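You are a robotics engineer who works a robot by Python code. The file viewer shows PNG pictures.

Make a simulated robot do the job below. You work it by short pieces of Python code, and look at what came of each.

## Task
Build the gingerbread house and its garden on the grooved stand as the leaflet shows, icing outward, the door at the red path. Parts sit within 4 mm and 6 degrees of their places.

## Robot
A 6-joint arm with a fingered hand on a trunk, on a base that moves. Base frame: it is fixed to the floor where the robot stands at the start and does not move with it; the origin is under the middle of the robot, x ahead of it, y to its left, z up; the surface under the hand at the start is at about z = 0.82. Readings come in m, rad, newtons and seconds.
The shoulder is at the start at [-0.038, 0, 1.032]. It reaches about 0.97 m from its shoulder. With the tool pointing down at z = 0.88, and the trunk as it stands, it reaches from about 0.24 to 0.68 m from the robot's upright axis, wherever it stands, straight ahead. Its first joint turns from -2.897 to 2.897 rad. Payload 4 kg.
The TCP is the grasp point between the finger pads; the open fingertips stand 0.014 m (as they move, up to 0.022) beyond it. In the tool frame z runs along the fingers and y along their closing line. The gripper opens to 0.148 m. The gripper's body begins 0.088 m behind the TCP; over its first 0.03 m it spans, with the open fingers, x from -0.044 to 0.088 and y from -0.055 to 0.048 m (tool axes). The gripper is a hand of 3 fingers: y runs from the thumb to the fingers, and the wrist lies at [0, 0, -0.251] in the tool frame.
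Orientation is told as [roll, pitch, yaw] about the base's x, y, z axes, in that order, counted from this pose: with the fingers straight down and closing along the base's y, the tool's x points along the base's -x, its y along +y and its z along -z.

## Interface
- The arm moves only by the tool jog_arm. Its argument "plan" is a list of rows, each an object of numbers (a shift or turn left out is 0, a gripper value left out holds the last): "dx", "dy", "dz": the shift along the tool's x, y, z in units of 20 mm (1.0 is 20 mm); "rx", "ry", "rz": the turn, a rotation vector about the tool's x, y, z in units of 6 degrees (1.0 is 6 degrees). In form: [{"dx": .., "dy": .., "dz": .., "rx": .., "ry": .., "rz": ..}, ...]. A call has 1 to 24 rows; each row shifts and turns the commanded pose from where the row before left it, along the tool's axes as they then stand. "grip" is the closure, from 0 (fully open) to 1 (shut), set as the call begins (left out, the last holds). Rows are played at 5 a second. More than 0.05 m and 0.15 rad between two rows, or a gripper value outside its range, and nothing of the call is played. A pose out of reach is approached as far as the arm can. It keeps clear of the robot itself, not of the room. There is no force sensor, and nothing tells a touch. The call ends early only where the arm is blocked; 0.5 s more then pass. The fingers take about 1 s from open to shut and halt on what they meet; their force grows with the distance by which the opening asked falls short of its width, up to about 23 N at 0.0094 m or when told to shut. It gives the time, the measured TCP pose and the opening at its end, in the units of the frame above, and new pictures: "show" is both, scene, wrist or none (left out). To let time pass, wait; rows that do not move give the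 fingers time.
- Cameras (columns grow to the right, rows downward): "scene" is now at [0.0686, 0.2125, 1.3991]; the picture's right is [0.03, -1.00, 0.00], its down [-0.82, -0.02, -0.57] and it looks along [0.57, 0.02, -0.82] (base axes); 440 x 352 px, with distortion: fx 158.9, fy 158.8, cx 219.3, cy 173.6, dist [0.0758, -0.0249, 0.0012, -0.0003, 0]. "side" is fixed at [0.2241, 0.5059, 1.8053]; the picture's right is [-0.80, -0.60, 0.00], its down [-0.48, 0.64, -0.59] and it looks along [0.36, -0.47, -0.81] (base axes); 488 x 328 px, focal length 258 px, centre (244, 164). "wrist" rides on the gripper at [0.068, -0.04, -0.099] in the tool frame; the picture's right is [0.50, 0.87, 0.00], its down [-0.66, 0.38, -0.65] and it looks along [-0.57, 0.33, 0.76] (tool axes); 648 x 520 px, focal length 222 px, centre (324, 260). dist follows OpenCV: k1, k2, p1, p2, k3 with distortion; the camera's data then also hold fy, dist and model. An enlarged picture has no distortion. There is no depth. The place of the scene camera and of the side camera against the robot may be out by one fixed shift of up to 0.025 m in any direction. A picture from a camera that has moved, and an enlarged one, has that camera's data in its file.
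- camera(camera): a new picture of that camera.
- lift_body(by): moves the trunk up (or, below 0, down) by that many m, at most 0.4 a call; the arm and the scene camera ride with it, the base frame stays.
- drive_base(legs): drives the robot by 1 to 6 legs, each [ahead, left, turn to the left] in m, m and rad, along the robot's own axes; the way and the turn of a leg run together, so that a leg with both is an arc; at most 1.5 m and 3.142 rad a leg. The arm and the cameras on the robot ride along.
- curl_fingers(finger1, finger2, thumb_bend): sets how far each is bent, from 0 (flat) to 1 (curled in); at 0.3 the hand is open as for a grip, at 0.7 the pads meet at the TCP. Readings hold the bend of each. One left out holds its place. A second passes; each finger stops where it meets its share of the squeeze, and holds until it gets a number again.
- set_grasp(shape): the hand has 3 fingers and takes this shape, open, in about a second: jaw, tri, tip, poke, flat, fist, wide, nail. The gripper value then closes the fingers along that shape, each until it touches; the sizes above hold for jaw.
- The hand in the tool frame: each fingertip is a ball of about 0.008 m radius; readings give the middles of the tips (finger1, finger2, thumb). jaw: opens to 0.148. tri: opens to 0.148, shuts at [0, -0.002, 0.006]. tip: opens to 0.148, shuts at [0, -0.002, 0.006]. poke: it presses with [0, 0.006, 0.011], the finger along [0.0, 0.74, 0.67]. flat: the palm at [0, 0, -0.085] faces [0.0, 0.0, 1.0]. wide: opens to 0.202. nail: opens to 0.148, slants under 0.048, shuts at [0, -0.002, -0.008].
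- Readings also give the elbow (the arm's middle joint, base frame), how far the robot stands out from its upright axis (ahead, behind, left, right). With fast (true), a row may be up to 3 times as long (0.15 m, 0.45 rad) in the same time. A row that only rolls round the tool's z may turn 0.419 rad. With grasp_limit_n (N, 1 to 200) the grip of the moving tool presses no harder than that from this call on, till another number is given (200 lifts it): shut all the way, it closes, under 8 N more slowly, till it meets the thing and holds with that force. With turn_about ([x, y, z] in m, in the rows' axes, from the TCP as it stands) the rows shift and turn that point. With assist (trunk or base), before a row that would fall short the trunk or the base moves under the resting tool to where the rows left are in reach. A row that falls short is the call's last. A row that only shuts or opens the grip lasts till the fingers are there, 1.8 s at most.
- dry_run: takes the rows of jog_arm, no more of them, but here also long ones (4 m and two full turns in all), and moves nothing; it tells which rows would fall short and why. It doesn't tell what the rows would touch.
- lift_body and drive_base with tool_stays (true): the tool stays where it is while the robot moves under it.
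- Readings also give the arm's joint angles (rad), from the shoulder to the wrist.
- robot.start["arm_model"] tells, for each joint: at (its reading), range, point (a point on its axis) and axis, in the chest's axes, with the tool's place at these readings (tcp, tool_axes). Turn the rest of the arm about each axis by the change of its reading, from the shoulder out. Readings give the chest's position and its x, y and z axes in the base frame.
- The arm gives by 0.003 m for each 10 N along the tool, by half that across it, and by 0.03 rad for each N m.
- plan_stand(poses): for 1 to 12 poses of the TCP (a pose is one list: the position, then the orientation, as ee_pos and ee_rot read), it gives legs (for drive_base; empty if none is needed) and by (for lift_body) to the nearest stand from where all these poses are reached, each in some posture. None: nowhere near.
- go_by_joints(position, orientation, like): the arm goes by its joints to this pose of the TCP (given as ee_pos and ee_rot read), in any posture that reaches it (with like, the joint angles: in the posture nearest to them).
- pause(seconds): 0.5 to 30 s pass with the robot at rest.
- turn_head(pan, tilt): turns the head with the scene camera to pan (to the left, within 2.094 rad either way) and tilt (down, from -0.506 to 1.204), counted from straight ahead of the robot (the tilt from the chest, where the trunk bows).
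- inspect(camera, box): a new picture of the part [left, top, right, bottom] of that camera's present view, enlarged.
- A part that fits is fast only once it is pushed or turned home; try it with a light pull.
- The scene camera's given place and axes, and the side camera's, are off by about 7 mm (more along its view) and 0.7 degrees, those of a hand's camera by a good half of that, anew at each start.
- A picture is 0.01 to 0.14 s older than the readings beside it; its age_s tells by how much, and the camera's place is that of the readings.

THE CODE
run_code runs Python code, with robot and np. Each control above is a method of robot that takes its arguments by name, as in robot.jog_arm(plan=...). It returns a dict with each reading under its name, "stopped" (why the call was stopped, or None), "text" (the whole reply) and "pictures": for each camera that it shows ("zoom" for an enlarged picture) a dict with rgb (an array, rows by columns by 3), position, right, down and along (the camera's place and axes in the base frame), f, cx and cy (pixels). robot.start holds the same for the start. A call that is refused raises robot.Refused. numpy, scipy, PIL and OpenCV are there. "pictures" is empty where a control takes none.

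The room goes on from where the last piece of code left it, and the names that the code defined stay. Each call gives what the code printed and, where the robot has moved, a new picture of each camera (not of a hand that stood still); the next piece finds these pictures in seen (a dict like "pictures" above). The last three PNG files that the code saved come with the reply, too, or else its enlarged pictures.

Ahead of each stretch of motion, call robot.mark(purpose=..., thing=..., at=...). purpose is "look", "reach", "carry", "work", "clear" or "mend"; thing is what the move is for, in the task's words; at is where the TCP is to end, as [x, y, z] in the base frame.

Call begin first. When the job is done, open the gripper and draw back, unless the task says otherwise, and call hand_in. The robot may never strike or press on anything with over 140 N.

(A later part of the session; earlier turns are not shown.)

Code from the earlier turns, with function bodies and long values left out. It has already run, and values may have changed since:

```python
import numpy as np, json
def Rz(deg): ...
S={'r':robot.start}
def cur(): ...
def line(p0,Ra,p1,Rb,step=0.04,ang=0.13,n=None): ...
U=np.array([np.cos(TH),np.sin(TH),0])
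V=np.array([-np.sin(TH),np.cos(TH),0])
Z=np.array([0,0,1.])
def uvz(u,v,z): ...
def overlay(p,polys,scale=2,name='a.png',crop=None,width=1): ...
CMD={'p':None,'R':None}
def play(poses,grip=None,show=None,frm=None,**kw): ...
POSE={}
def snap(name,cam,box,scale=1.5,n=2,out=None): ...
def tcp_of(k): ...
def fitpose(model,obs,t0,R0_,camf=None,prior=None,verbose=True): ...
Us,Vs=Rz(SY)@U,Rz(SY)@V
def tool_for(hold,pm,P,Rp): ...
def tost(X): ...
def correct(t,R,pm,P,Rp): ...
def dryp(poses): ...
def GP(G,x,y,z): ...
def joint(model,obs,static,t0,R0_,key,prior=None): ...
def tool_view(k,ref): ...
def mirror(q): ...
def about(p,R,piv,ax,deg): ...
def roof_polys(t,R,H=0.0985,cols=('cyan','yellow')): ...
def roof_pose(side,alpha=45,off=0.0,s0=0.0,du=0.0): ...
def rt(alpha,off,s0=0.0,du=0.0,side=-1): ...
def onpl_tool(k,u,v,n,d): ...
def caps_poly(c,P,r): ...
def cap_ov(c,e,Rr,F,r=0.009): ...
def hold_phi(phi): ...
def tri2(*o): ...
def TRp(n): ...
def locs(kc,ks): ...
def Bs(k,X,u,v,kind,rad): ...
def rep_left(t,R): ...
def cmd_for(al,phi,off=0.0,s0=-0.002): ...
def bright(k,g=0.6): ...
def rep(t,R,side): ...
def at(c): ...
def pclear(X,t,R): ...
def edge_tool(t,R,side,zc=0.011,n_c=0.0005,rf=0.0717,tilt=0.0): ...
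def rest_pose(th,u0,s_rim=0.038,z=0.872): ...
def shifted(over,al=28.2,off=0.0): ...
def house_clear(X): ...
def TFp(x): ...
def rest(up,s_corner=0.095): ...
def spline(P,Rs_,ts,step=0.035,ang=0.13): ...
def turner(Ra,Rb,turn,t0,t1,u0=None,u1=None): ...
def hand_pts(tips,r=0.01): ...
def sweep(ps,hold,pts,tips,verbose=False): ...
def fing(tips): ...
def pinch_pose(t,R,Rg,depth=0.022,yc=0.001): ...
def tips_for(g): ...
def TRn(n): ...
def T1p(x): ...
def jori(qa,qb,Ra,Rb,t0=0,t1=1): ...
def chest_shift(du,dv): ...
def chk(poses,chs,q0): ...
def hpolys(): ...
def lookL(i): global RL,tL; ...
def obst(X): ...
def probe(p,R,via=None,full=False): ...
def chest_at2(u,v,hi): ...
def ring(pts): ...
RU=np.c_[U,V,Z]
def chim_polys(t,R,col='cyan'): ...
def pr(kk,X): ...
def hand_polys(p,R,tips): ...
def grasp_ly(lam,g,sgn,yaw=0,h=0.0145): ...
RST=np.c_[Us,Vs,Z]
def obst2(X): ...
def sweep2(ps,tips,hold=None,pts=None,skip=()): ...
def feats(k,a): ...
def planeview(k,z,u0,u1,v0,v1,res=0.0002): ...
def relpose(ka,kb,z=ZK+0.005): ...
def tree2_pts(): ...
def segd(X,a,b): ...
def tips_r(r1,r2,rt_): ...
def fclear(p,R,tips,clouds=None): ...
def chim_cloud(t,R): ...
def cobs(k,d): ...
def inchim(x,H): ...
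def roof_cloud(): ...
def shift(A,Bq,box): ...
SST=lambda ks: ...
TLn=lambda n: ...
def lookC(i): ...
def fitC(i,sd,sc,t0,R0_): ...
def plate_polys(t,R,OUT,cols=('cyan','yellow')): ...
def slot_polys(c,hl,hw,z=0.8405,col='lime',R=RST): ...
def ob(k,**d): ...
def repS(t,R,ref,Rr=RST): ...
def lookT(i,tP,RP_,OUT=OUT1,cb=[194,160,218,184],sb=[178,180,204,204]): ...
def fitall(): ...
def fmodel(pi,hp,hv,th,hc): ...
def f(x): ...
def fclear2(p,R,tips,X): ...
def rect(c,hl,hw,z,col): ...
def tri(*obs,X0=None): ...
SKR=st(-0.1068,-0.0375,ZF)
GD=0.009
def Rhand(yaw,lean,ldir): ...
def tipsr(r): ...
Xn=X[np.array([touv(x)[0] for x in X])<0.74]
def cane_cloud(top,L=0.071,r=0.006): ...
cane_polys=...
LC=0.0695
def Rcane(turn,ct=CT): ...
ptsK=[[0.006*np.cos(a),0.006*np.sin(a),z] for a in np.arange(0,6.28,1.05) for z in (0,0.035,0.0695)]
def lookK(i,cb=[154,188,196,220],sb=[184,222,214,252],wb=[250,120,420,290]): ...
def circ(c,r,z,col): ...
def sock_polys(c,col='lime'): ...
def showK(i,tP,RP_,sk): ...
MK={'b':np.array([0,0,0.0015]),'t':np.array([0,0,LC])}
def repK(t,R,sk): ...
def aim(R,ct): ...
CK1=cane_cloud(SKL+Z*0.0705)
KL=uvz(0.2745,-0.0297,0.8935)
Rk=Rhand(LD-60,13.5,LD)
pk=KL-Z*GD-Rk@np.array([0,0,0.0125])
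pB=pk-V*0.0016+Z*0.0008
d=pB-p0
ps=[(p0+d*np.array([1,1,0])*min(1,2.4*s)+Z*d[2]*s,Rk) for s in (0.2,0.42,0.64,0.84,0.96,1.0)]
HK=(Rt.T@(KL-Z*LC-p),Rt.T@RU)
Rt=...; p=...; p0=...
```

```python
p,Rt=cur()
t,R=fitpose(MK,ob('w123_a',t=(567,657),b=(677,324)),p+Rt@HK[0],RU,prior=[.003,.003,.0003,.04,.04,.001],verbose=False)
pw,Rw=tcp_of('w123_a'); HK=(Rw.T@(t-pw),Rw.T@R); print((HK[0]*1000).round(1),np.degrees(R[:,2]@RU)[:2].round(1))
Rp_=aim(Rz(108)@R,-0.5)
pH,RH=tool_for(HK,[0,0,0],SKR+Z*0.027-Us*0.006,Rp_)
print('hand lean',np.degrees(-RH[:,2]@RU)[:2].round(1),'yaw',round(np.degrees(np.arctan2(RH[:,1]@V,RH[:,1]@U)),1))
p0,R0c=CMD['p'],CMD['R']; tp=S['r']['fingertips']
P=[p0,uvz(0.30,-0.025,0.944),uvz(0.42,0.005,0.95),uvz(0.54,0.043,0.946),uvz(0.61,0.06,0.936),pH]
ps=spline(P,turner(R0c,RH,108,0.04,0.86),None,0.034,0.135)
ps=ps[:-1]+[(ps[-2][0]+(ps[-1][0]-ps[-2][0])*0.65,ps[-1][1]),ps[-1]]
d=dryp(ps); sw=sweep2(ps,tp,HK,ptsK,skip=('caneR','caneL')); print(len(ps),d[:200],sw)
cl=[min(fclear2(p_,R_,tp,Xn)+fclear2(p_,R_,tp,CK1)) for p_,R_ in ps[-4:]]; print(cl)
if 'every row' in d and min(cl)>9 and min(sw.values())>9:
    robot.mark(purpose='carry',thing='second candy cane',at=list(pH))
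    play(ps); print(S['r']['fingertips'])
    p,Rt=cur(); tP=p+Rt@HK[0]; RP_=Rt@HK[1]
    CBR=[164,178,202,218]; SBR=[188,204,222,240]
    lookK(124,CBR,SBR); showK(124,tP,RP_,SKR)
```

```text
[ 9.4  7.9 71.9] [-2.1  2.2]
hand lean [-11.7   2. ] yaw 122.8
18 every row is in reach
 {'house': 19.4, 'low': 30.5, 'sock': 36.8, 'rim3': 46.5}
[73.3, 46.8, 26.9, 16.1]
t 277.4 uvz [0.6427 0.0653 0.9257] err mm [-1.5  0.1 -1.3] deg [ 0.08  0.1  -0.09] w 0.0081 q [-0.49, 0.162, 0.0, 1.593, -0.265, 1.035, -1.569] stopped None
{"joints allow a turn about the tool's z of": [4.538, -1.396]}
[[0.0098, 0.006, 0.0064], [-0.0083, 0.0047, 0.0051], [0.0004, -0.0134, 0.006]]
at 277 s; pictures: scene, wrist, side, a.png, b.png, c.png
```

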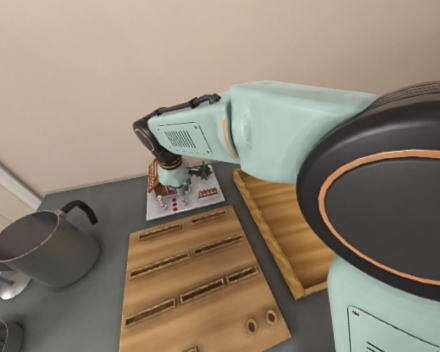

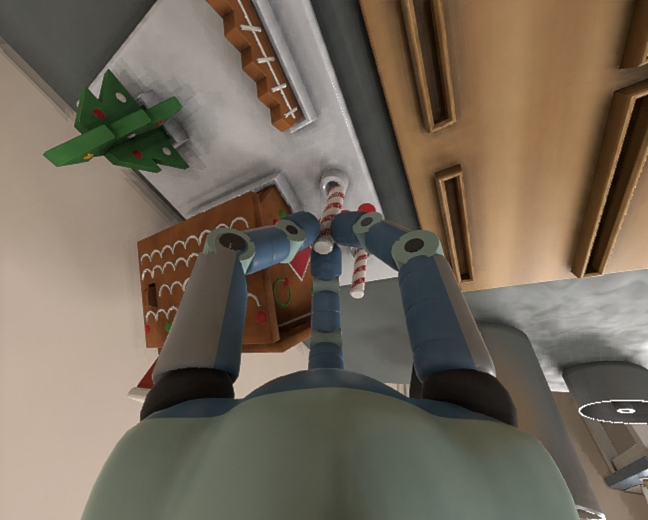

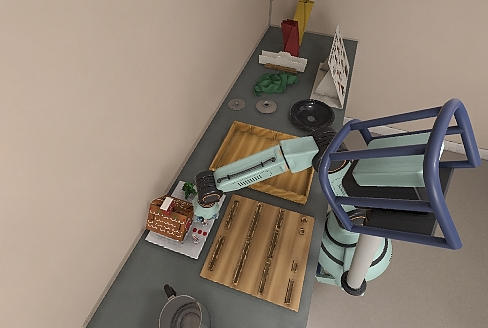

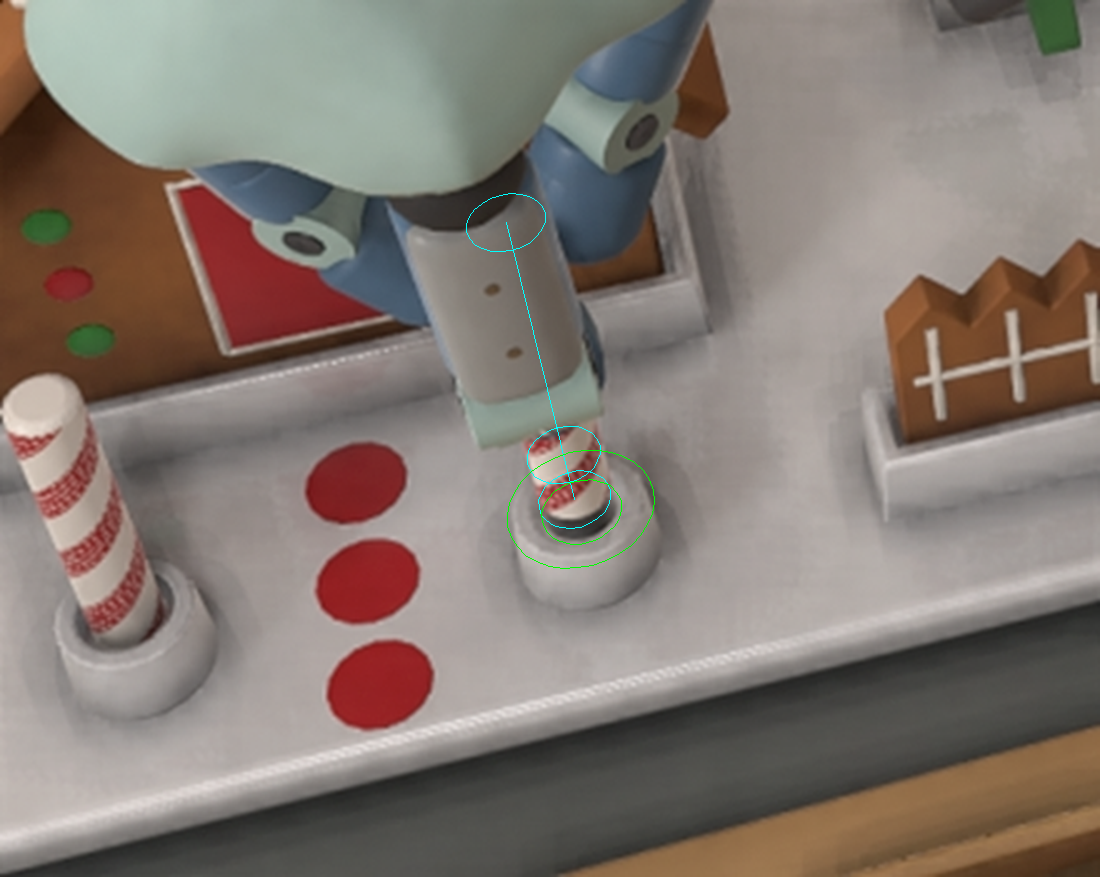

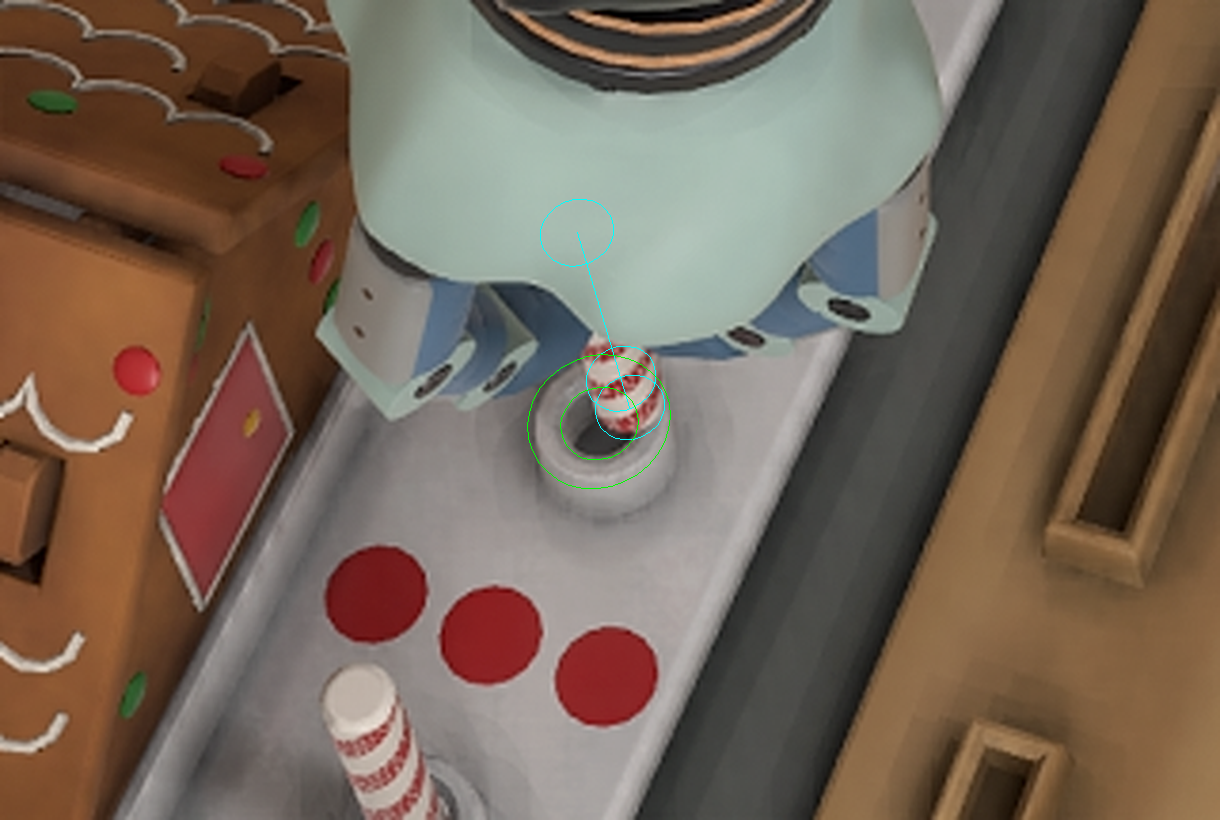

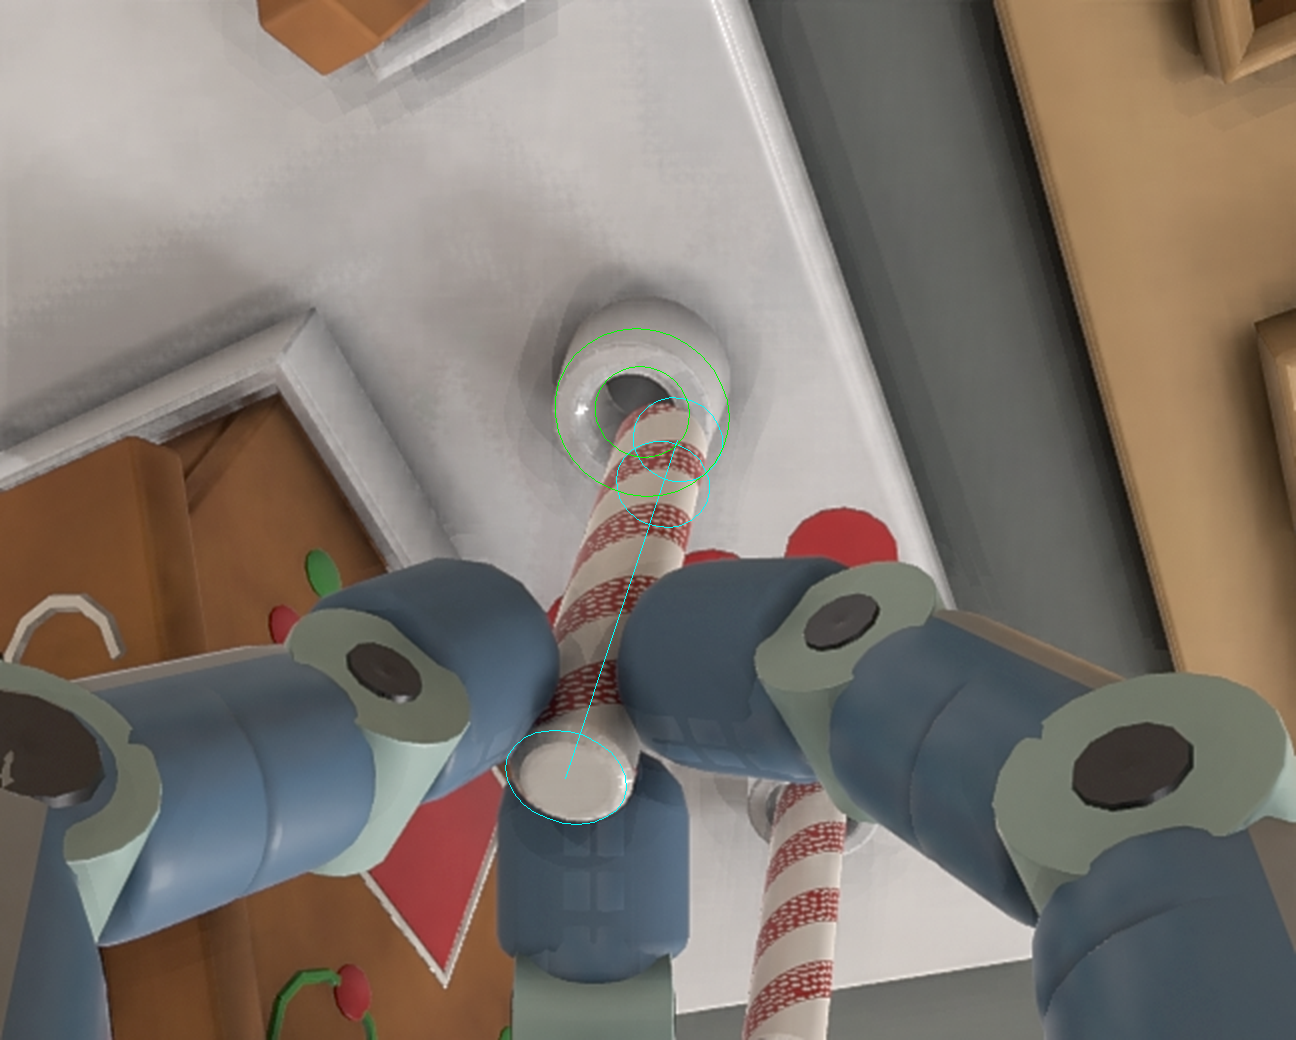

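```python
MK['m']=np.array([0,0,0.0185]); MK['m2']=np.array([0,0,0.023])
obs=ob('c124_b',b=(573,491))+ob('s124_b',b=(629,401))+ob('w124_a',b=(664,446),t=(573,780))
stat=[('w124_a','hR',642,417),('w124_a','p3',842,563)]
t,R=joint(MK,obs,stat,tP,RP_,('wrist',POSE['w124_a']['stop']),prior=np.array([1,1,1,1,1,.001]))
repK(t,R,SKR); repK(tP,RP_,SKR)
pw,Rw=tcp_of('w124_a'); dT=pw-CMD['p']; print('top in tool',(Rw.T@(t+R[:,2]*LC-pw)*1000).round(1),'at the tips',(Rw.T@(t+R[:,2]*(LC-0.009)-pw)*1000).round(1))
showK(124,t,R,SKR)
```

```text
res [1.3 1.  0.6 0.  2.4 1.6] stop [-0.6 -0.4  0.1 -0.5  0.2  0.7]
bottom off mm [-6.9 -0.3 25.4] lean towards u,v deg [-1.   0.7]
bottom off mm [-7.6  0.2 25.7] lean towards u,v deg [ 0.6 -0.1]
top in tool [-1.8 -1.5  4.7] at the tips [-0.5 -0.4 13.5]
at 277 s; pictures: a.png, b.png, c.png
```

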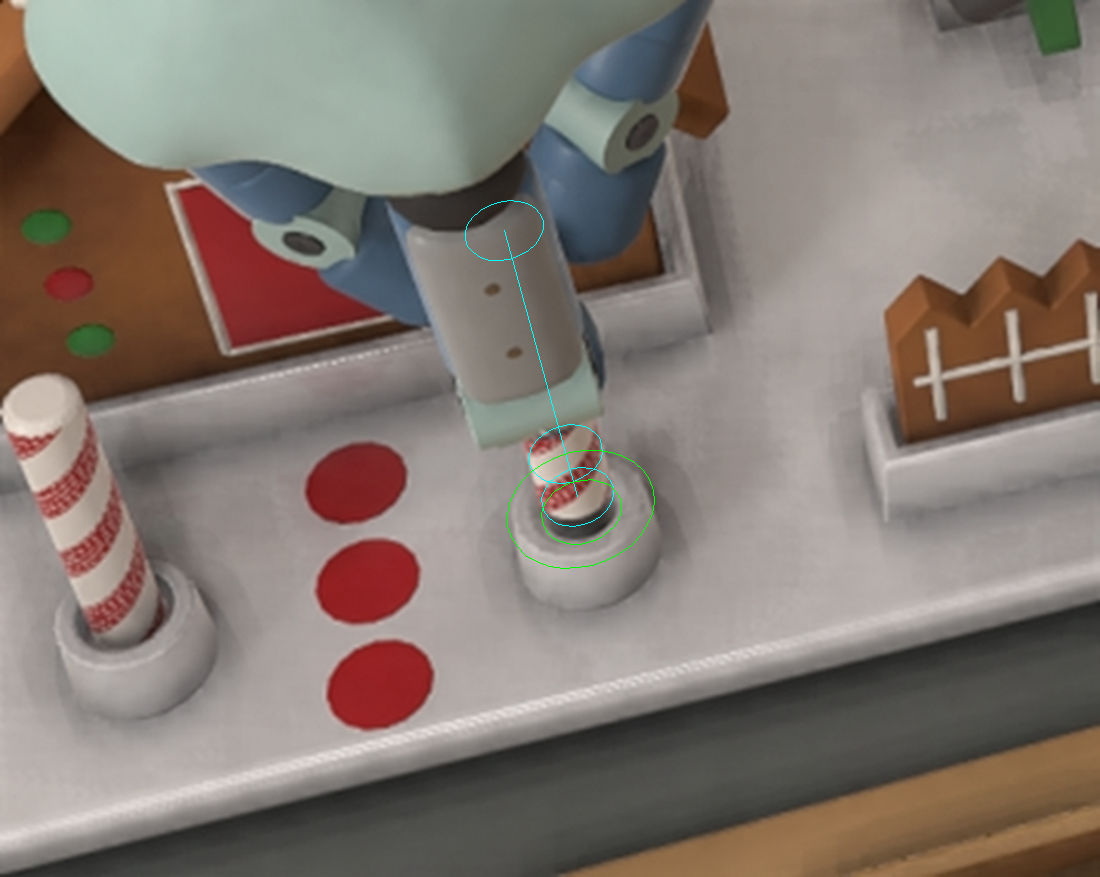

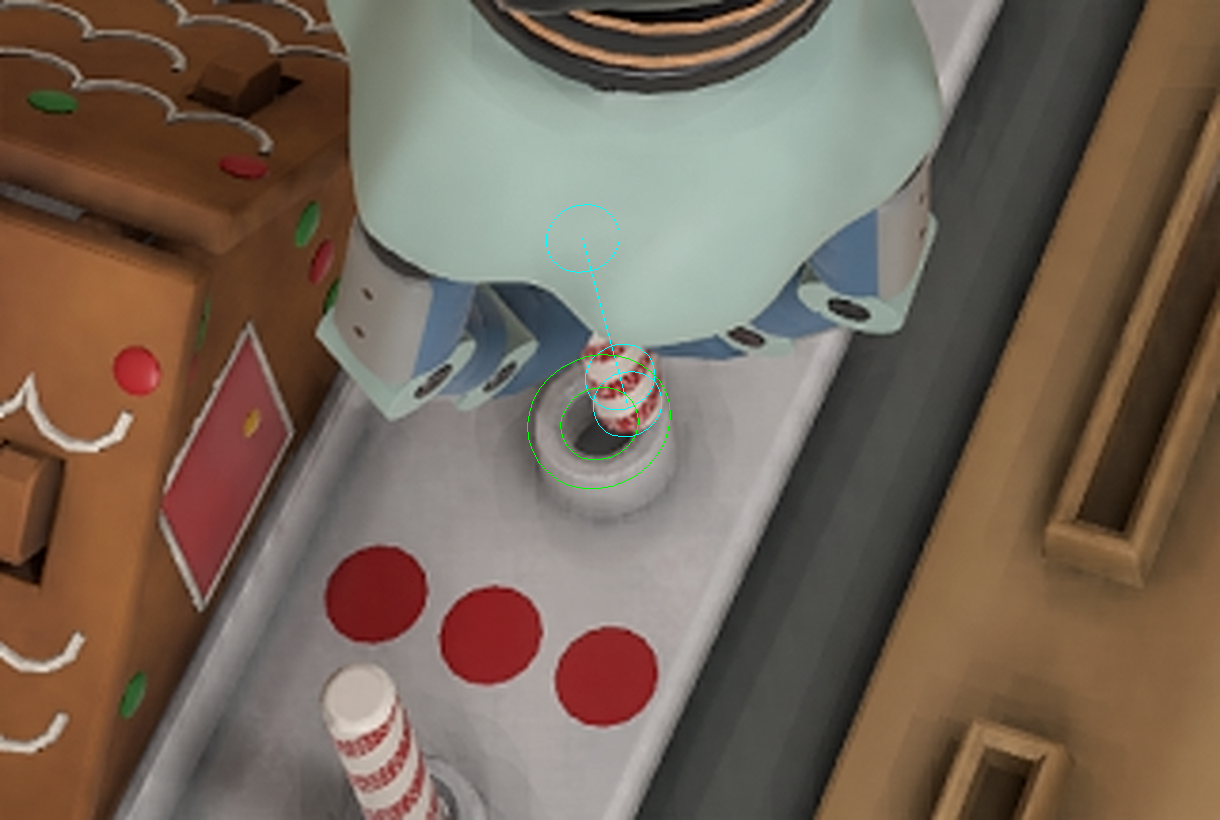

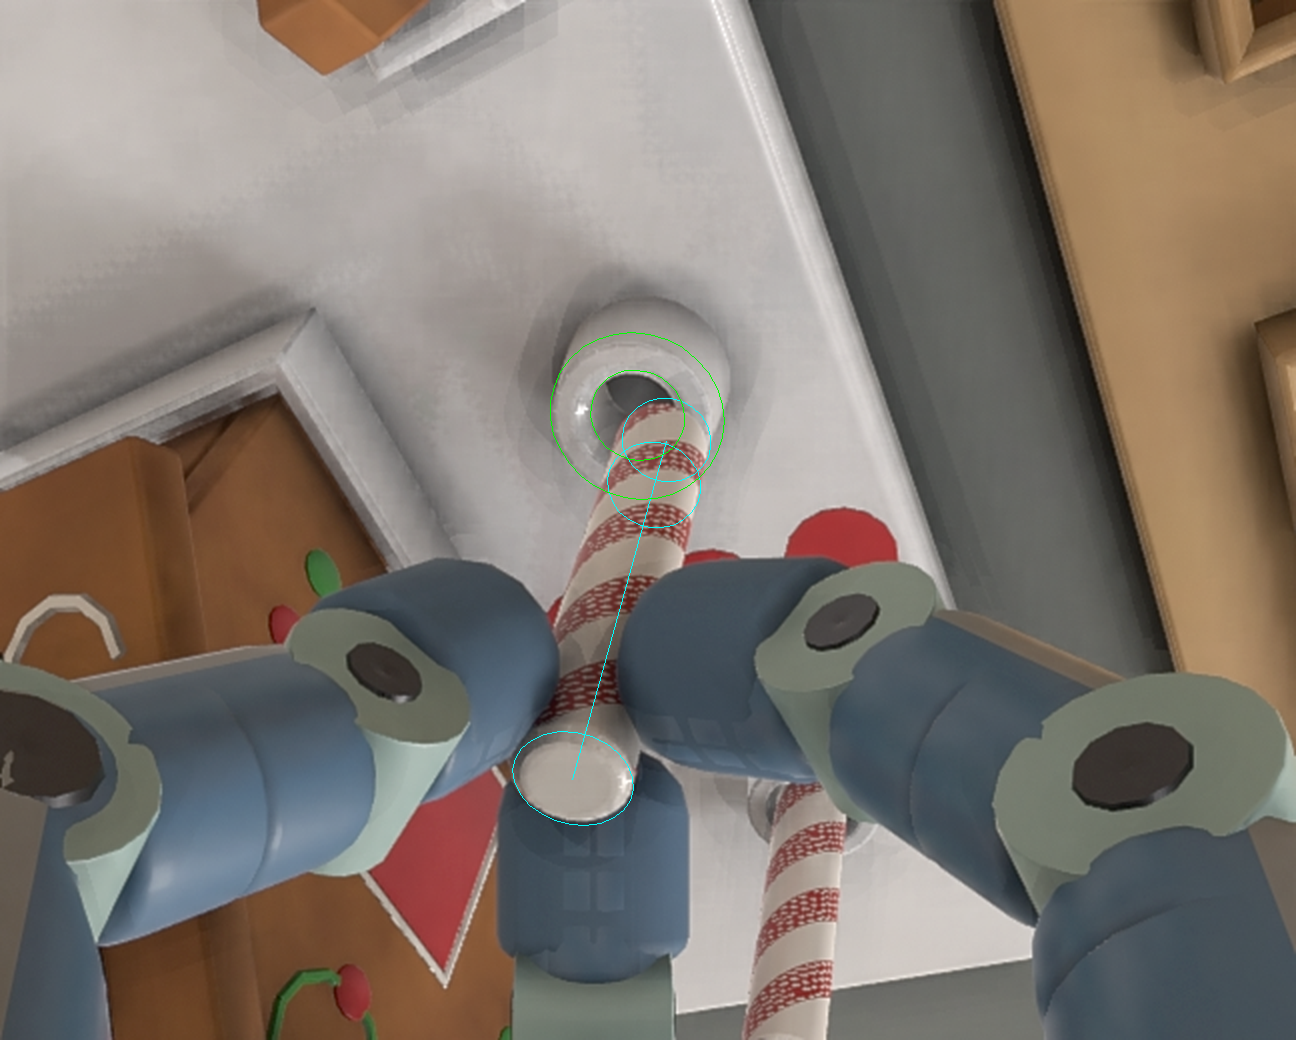

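```python
tp=S['r']['fingertips']
for h in (0.0175,0.01,0.002):
    pN,RN=correct(t,R,[0,0,0],SKR+Z*h,R); print(h,fclear2(pN+dT,RN,tp,Xn),fclear2(pN+dT,RN,tipsr(0.0185),Xn))
pN,RN=correct(t,R,[0,0,0],SKR+Z*0.0175-Us*0.0012,R)
p,Rt=cur(); HKc=(Rt.T@(t-p),Rt.T@R)
if min(fclear2(pN+dT+Us*0.0015,RN,tp,Xn))>4:
    robot.mark(purpose='carry',thing='second candy cane',at=list(pN))
    ps=line(CMD['p'],CMD['R'],pN,RN,n=3); ps.append(ps[-1]); play(ps)
    p,Rt=cur(); tP=p+Rt@HKc[0]; RP_=Rt@HKc[1]; repK(tP,RP_,SKR)
    lookK(125,CBR,SBR); showK(125,tP,RP_,SKR)
```

```text
0.0175 [38.6, 11.8, 14.1] [45.4, 9.4, 12.1]
0.01 [39.8, 12.9, 12.5] [46.4, 9.6, 10.6]
0.002 [41.6, 14.9, 11.2] [48.1, 10.8, 9.1]
t 278.4 uvz [0.6506 0.065  0.9192] err mm [ 0.8 -0.4  0.1] deg [ 0.03  0.06 -0.09] w 0.0081 q [-0.482, 0.182, 0.0, 1.585, -0.265, 1.021, -1.573] stopped None
{"joints allow a turn about the tool's z of": [4.538, -1.396]}
bottom off mm [ 1.1 -0.5 18.9] lean towards u,v deg [-1.   0.8]
at 278 s; pictures: scene, wrist, side, a.png, b.png, c.png
```

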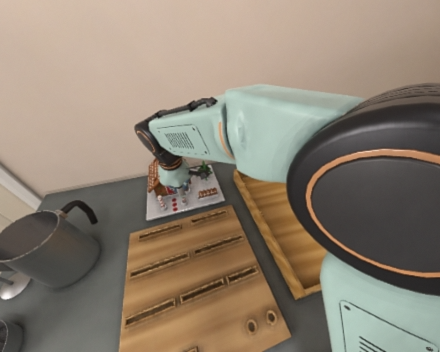

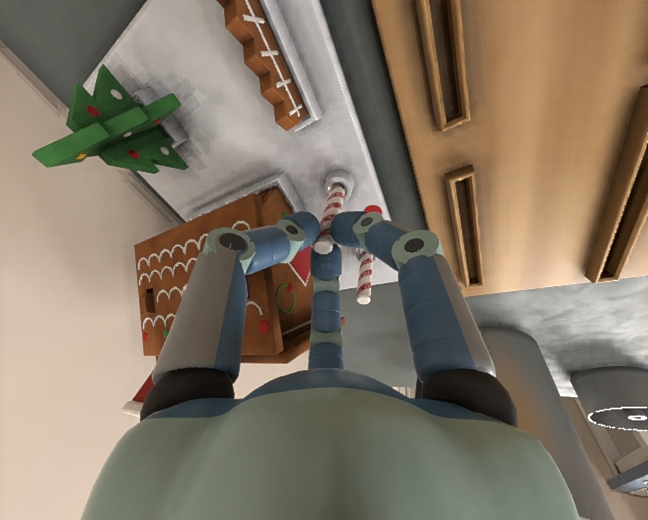

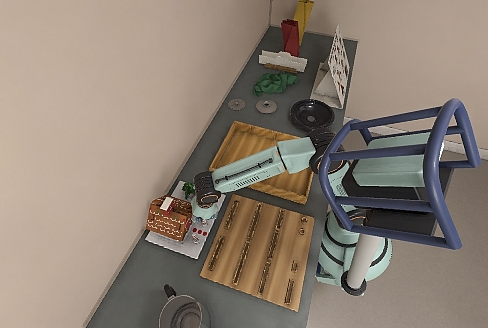

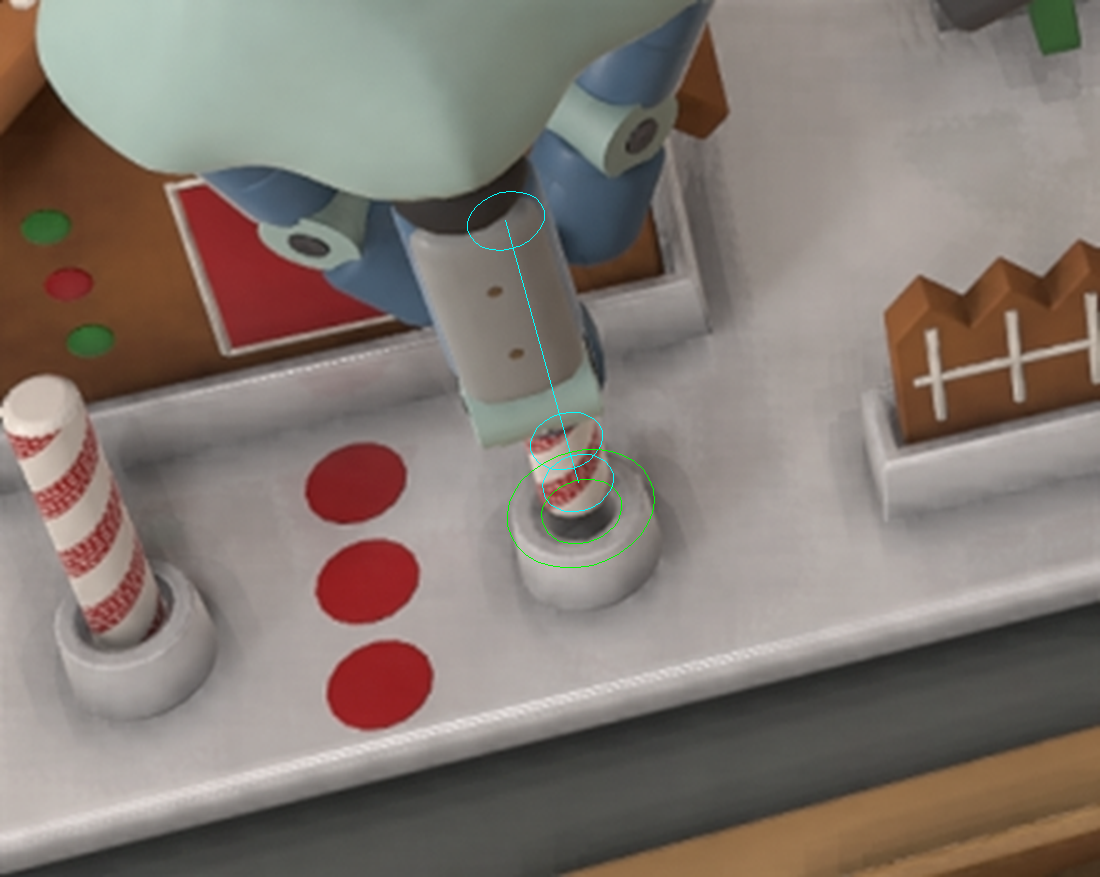

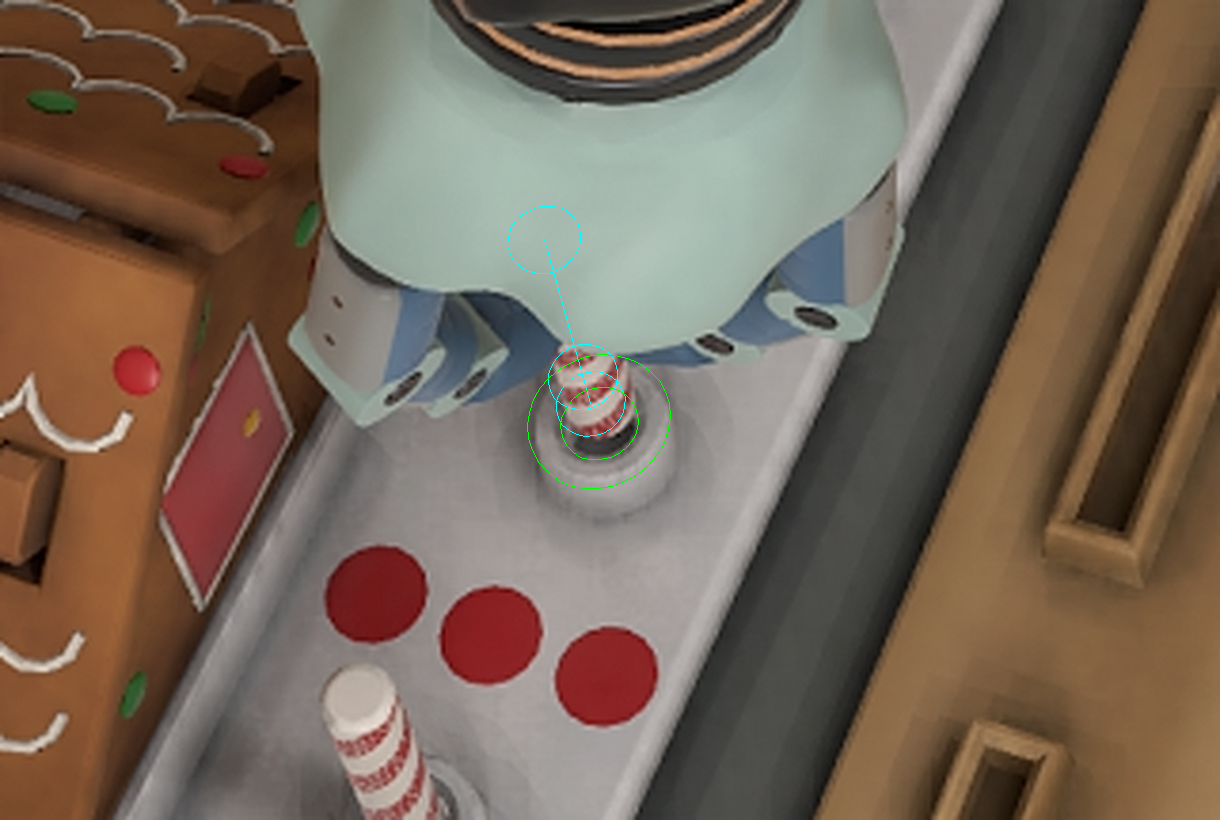

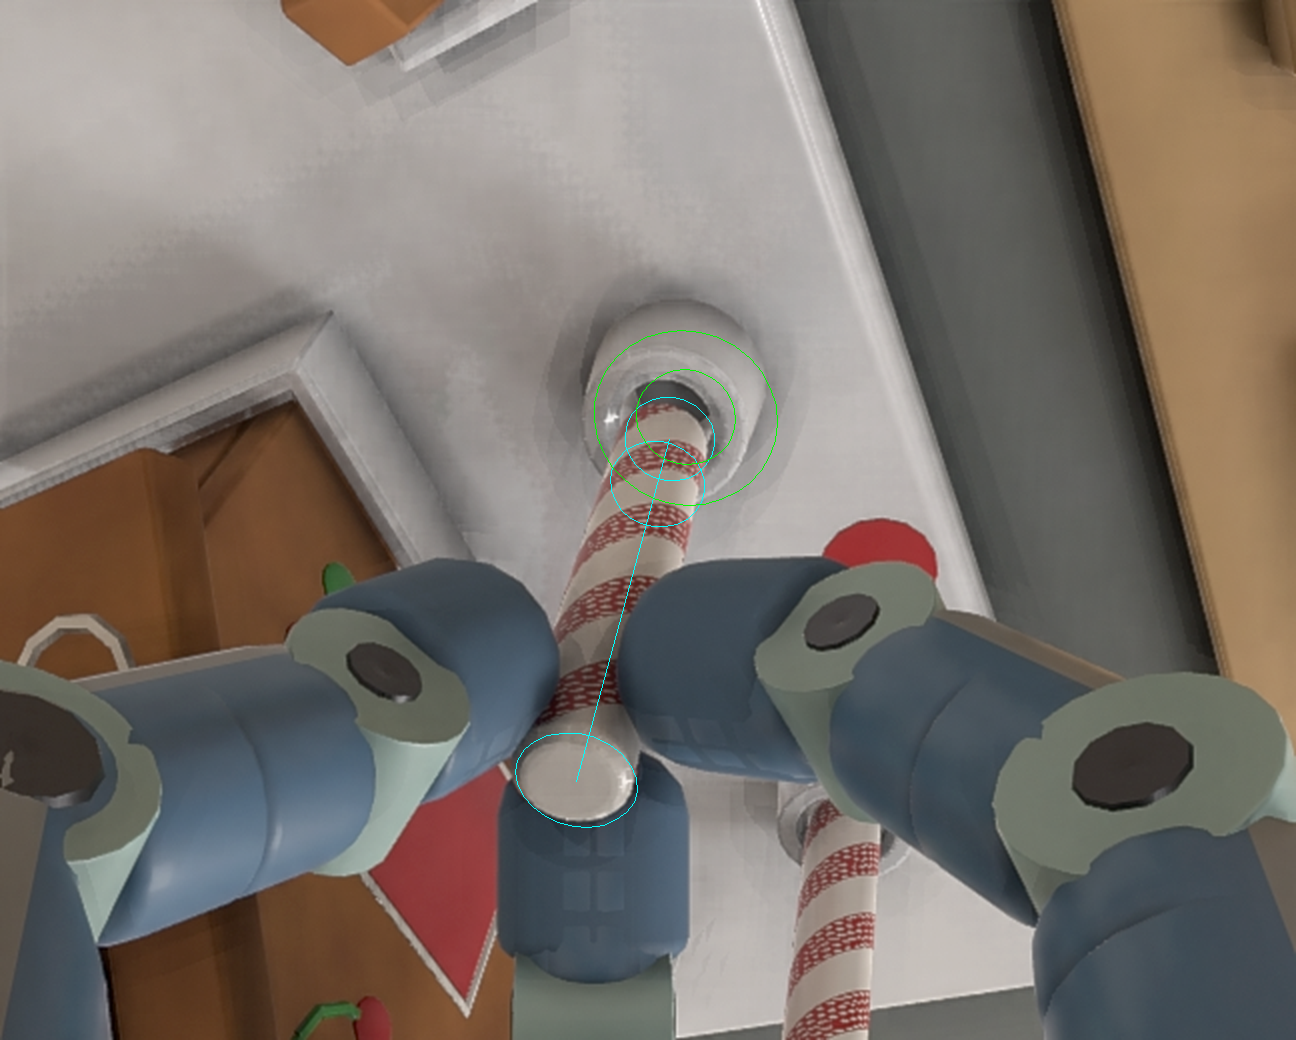

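```python
obs=ob('c125_b',b=(575,487))+ob('s125_b',b=(599,404))+ob('w125_a',b=(663,446),t=(573,780))
stat=[('w125_a','hR',671,425),('w125_a','p3',879,574)]
t,R=joint(MK,obs,stat,tP,RP_,('wrist',POSE['w125_a']['stop']),prior=np.array([1,1,1,1,1,.001]))
repK(t,R,SKR)
off=tost(t)-tost(SKR)
if np.hypot(*off[:2])<0.0018:
    seq=[correct(t,R,[0,0,0],SKR+Z*h,R) for h in (0.0158,0.0138,0.0115,0.0085,0.0055,0.0035,0.0035)]
    p,Rt=cur(); HKc=(Rt.T@(t-p),Rt.T@R)
    robot.mark(purpose='carry',thing='second candy cane',at=list(seq[-1][0]))
    play(seq); print(S['r']['fingertips'])
    p,Rt=cur(); tP=p+Rt@HKc[0]; RP_=Rt@HKc[1]; repK(tP,RP_,SKR)
    lookK(126,CBR,SBR); showK(126,tP,RP_,SKR)
```

```text
res [1.  0.5 0.3 0.  0.9 1.2] stop [-2.1 -0.5 -0.  -0.4  0.7  0.8]
bottom off mm [-0.5 -0.4 18.6] lean towards u,v deg [-1.3  0.7]
t 279.8 uvz [0.6501 0.0671 0.9026] err mm [-0.3  1.3 -1.4] deg [ 0.03  0.06 -0.21] w 0.0081 q [-0.48, 0.197, 0.0, 1.607, -0.271, 0.984, -1.564] stopped None
{"joints allow a turn about the tool's z of": [4.538, -1.396]}
[[0.0098, 0.006, 0.0064], [-0.0083, 0.0047, 0.0051], [0.0004, -0.0134, 0.006]]
bottom off mm [-1.2  1.7  2. ] lean towards u,v deg [-1.3  0.7]
at 280 s; pictures: scene, wrist, side, a.png, b.png, c.png
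```

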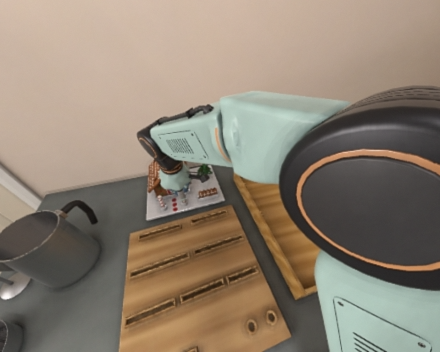

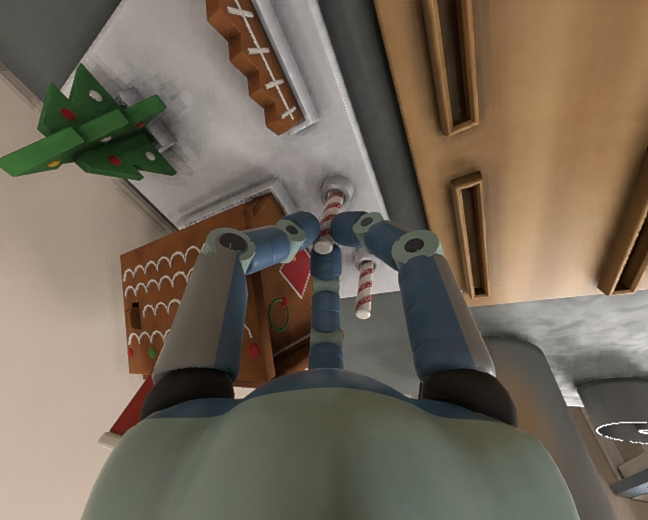

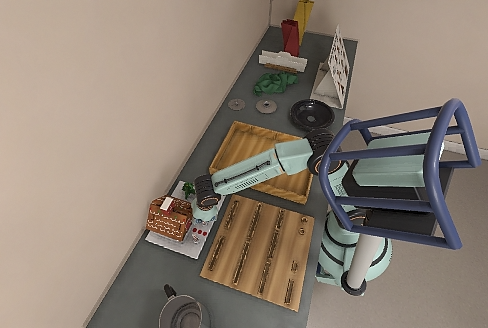

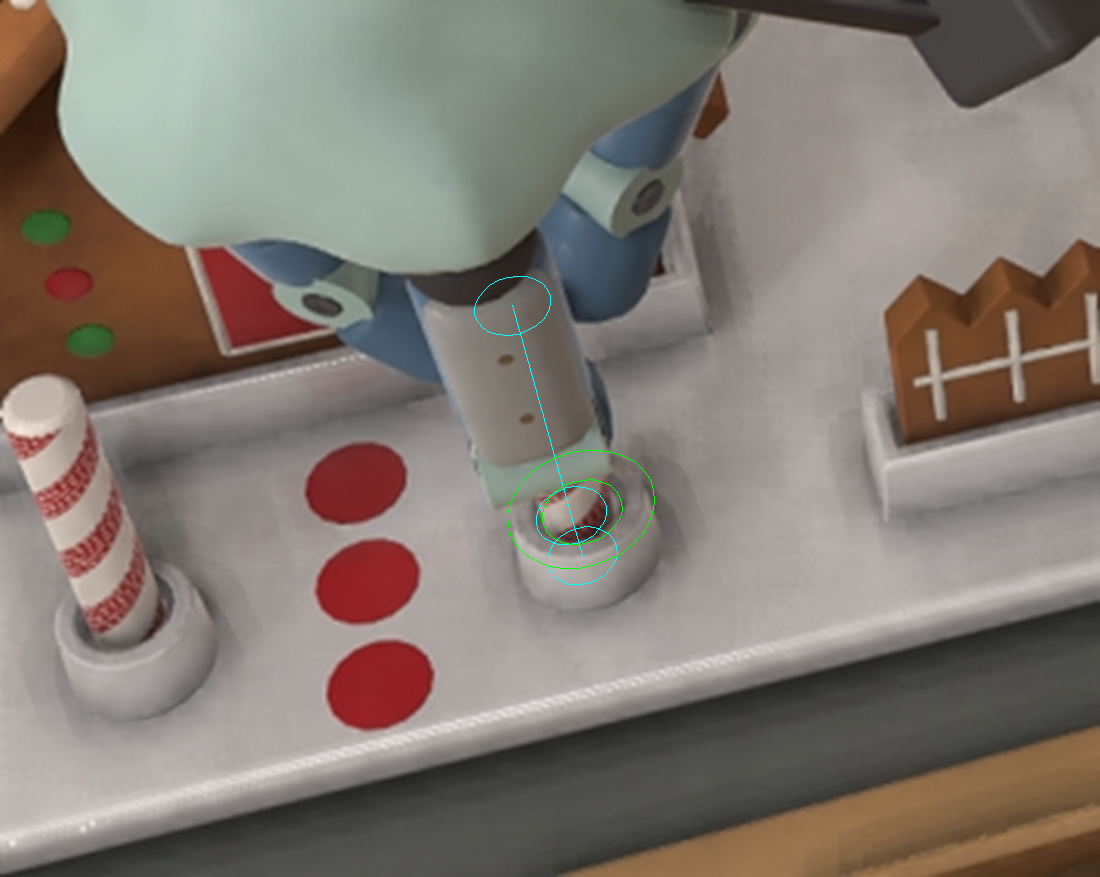

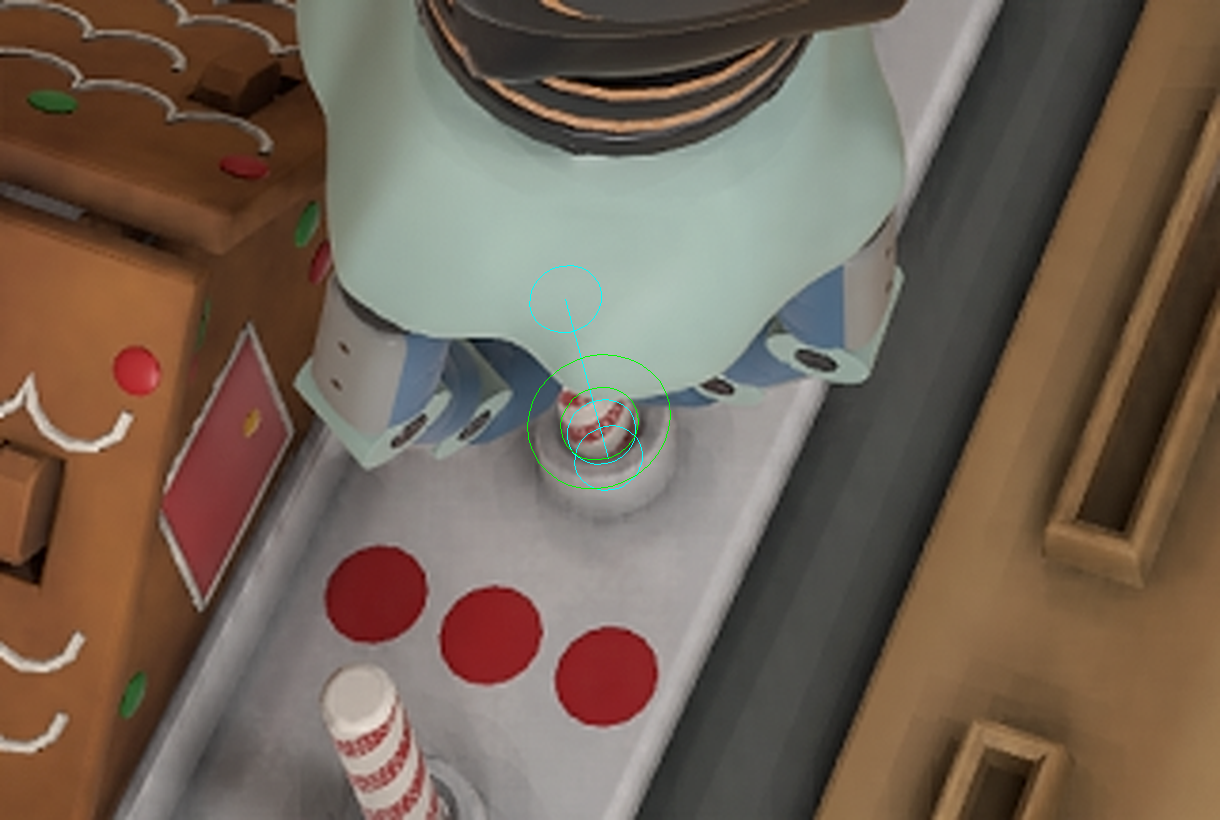

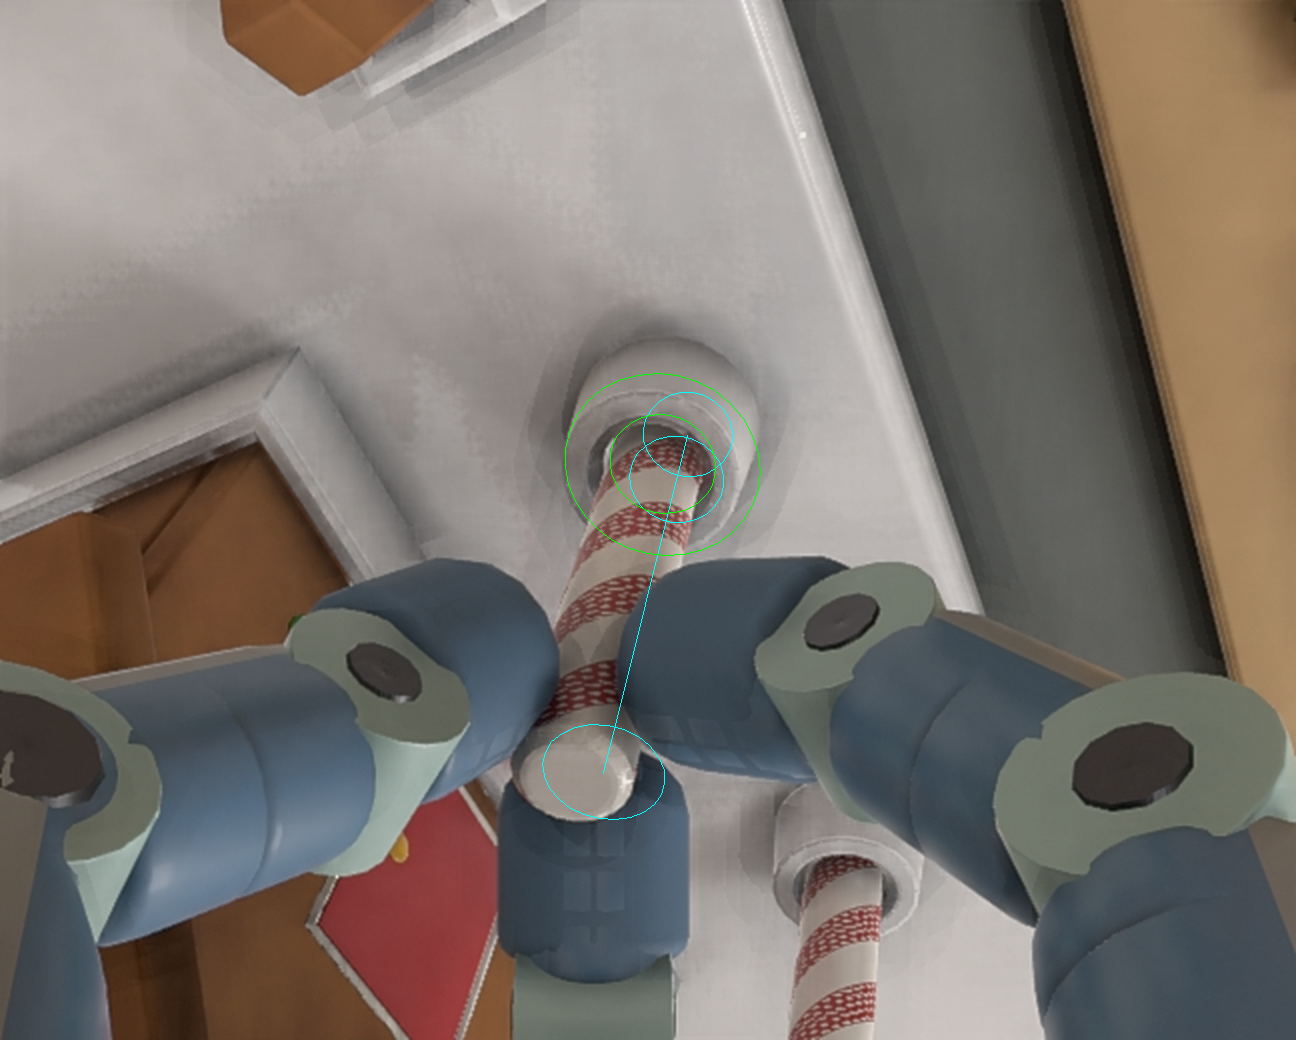

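```python
pN=CMD['p']-Z*0.0017
play([(pN,CMD['R'])])
robot.mark(purpose='clear',thing='second candy cane',at=list(pN))
play([(pN,CMD['R'])],grip=0.84); print(S['r']['fingertips'])
lookK(127,CBR,SBR); showK(127,SKR,RST,SKR)
CK2=cane_cloud(SKR+Z*0.0705)
p0,R0c=CMD['p'],CMD['R']; tp=S['r']['fingertips']; dT=uvz(0,0.0005,-0.0015)
up=[(p0+Z*h-Us*du,R0c) for h,du in ((0.006,0.0),(0.013,0.001),(0.022,0.004),(0.032,0.012),(0.045,0.03))]
for p_,R_ in up: print(fclear2(p_+dT,R_,tp,Xn),fclear2(p_+dT,R_,tp,CK2),min(fclear2(p_+dT,R_,tp,CK1)))
```

```text
t 280.5 uvz [0.6516 0.0654 0.9012] err mm [ 1.2 -0.3 -1.1] deg [-0.08  0.13 -0.16] w 0.0081 q [-0.478, 0.197, 0.0, 1.613, -0.271, 0.979, -1.564] stopped None
{"joints allow a turn about the tool's z of": [4.538, -1.396]}
t 281.4 uvz [0.6515 0.0654 0.9013] err mm [ 1.1 -0.4 -1. ] deg [-0.08  0.13 -0.16] w 0.0242 q [-0.478, 0.197, 0.0, 1.611, -0.271, 0.979, -1.564] stopped None
{"joints allow a turn about the tool's z of": [4.538, -1.396]}
[[0.0169, 0.0106, 0.0065], [-0.0168, 0.0102, 0.0062], [-0.0002, -0.0204, 0.0061]]
[47.3, 7.6, 7.0] [5.7, 7.2, 4.5] 26.1
[46.9, 8.3, 9.8] [6.7, 7.9, 5.9] 28.7
[48.6, 11.3, 12.9] [11.6, 11.8, 10.7] 33.2
[55.7, 19.2, 21.6] [23.5, 19.2, 18.4] 39.6
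[73.7, 37.1, 41.5] [45.6, 34.6, 33.3] 52.1
at 281 s; pictures: scene, wrist, side, a.png, b.png, c.png
```

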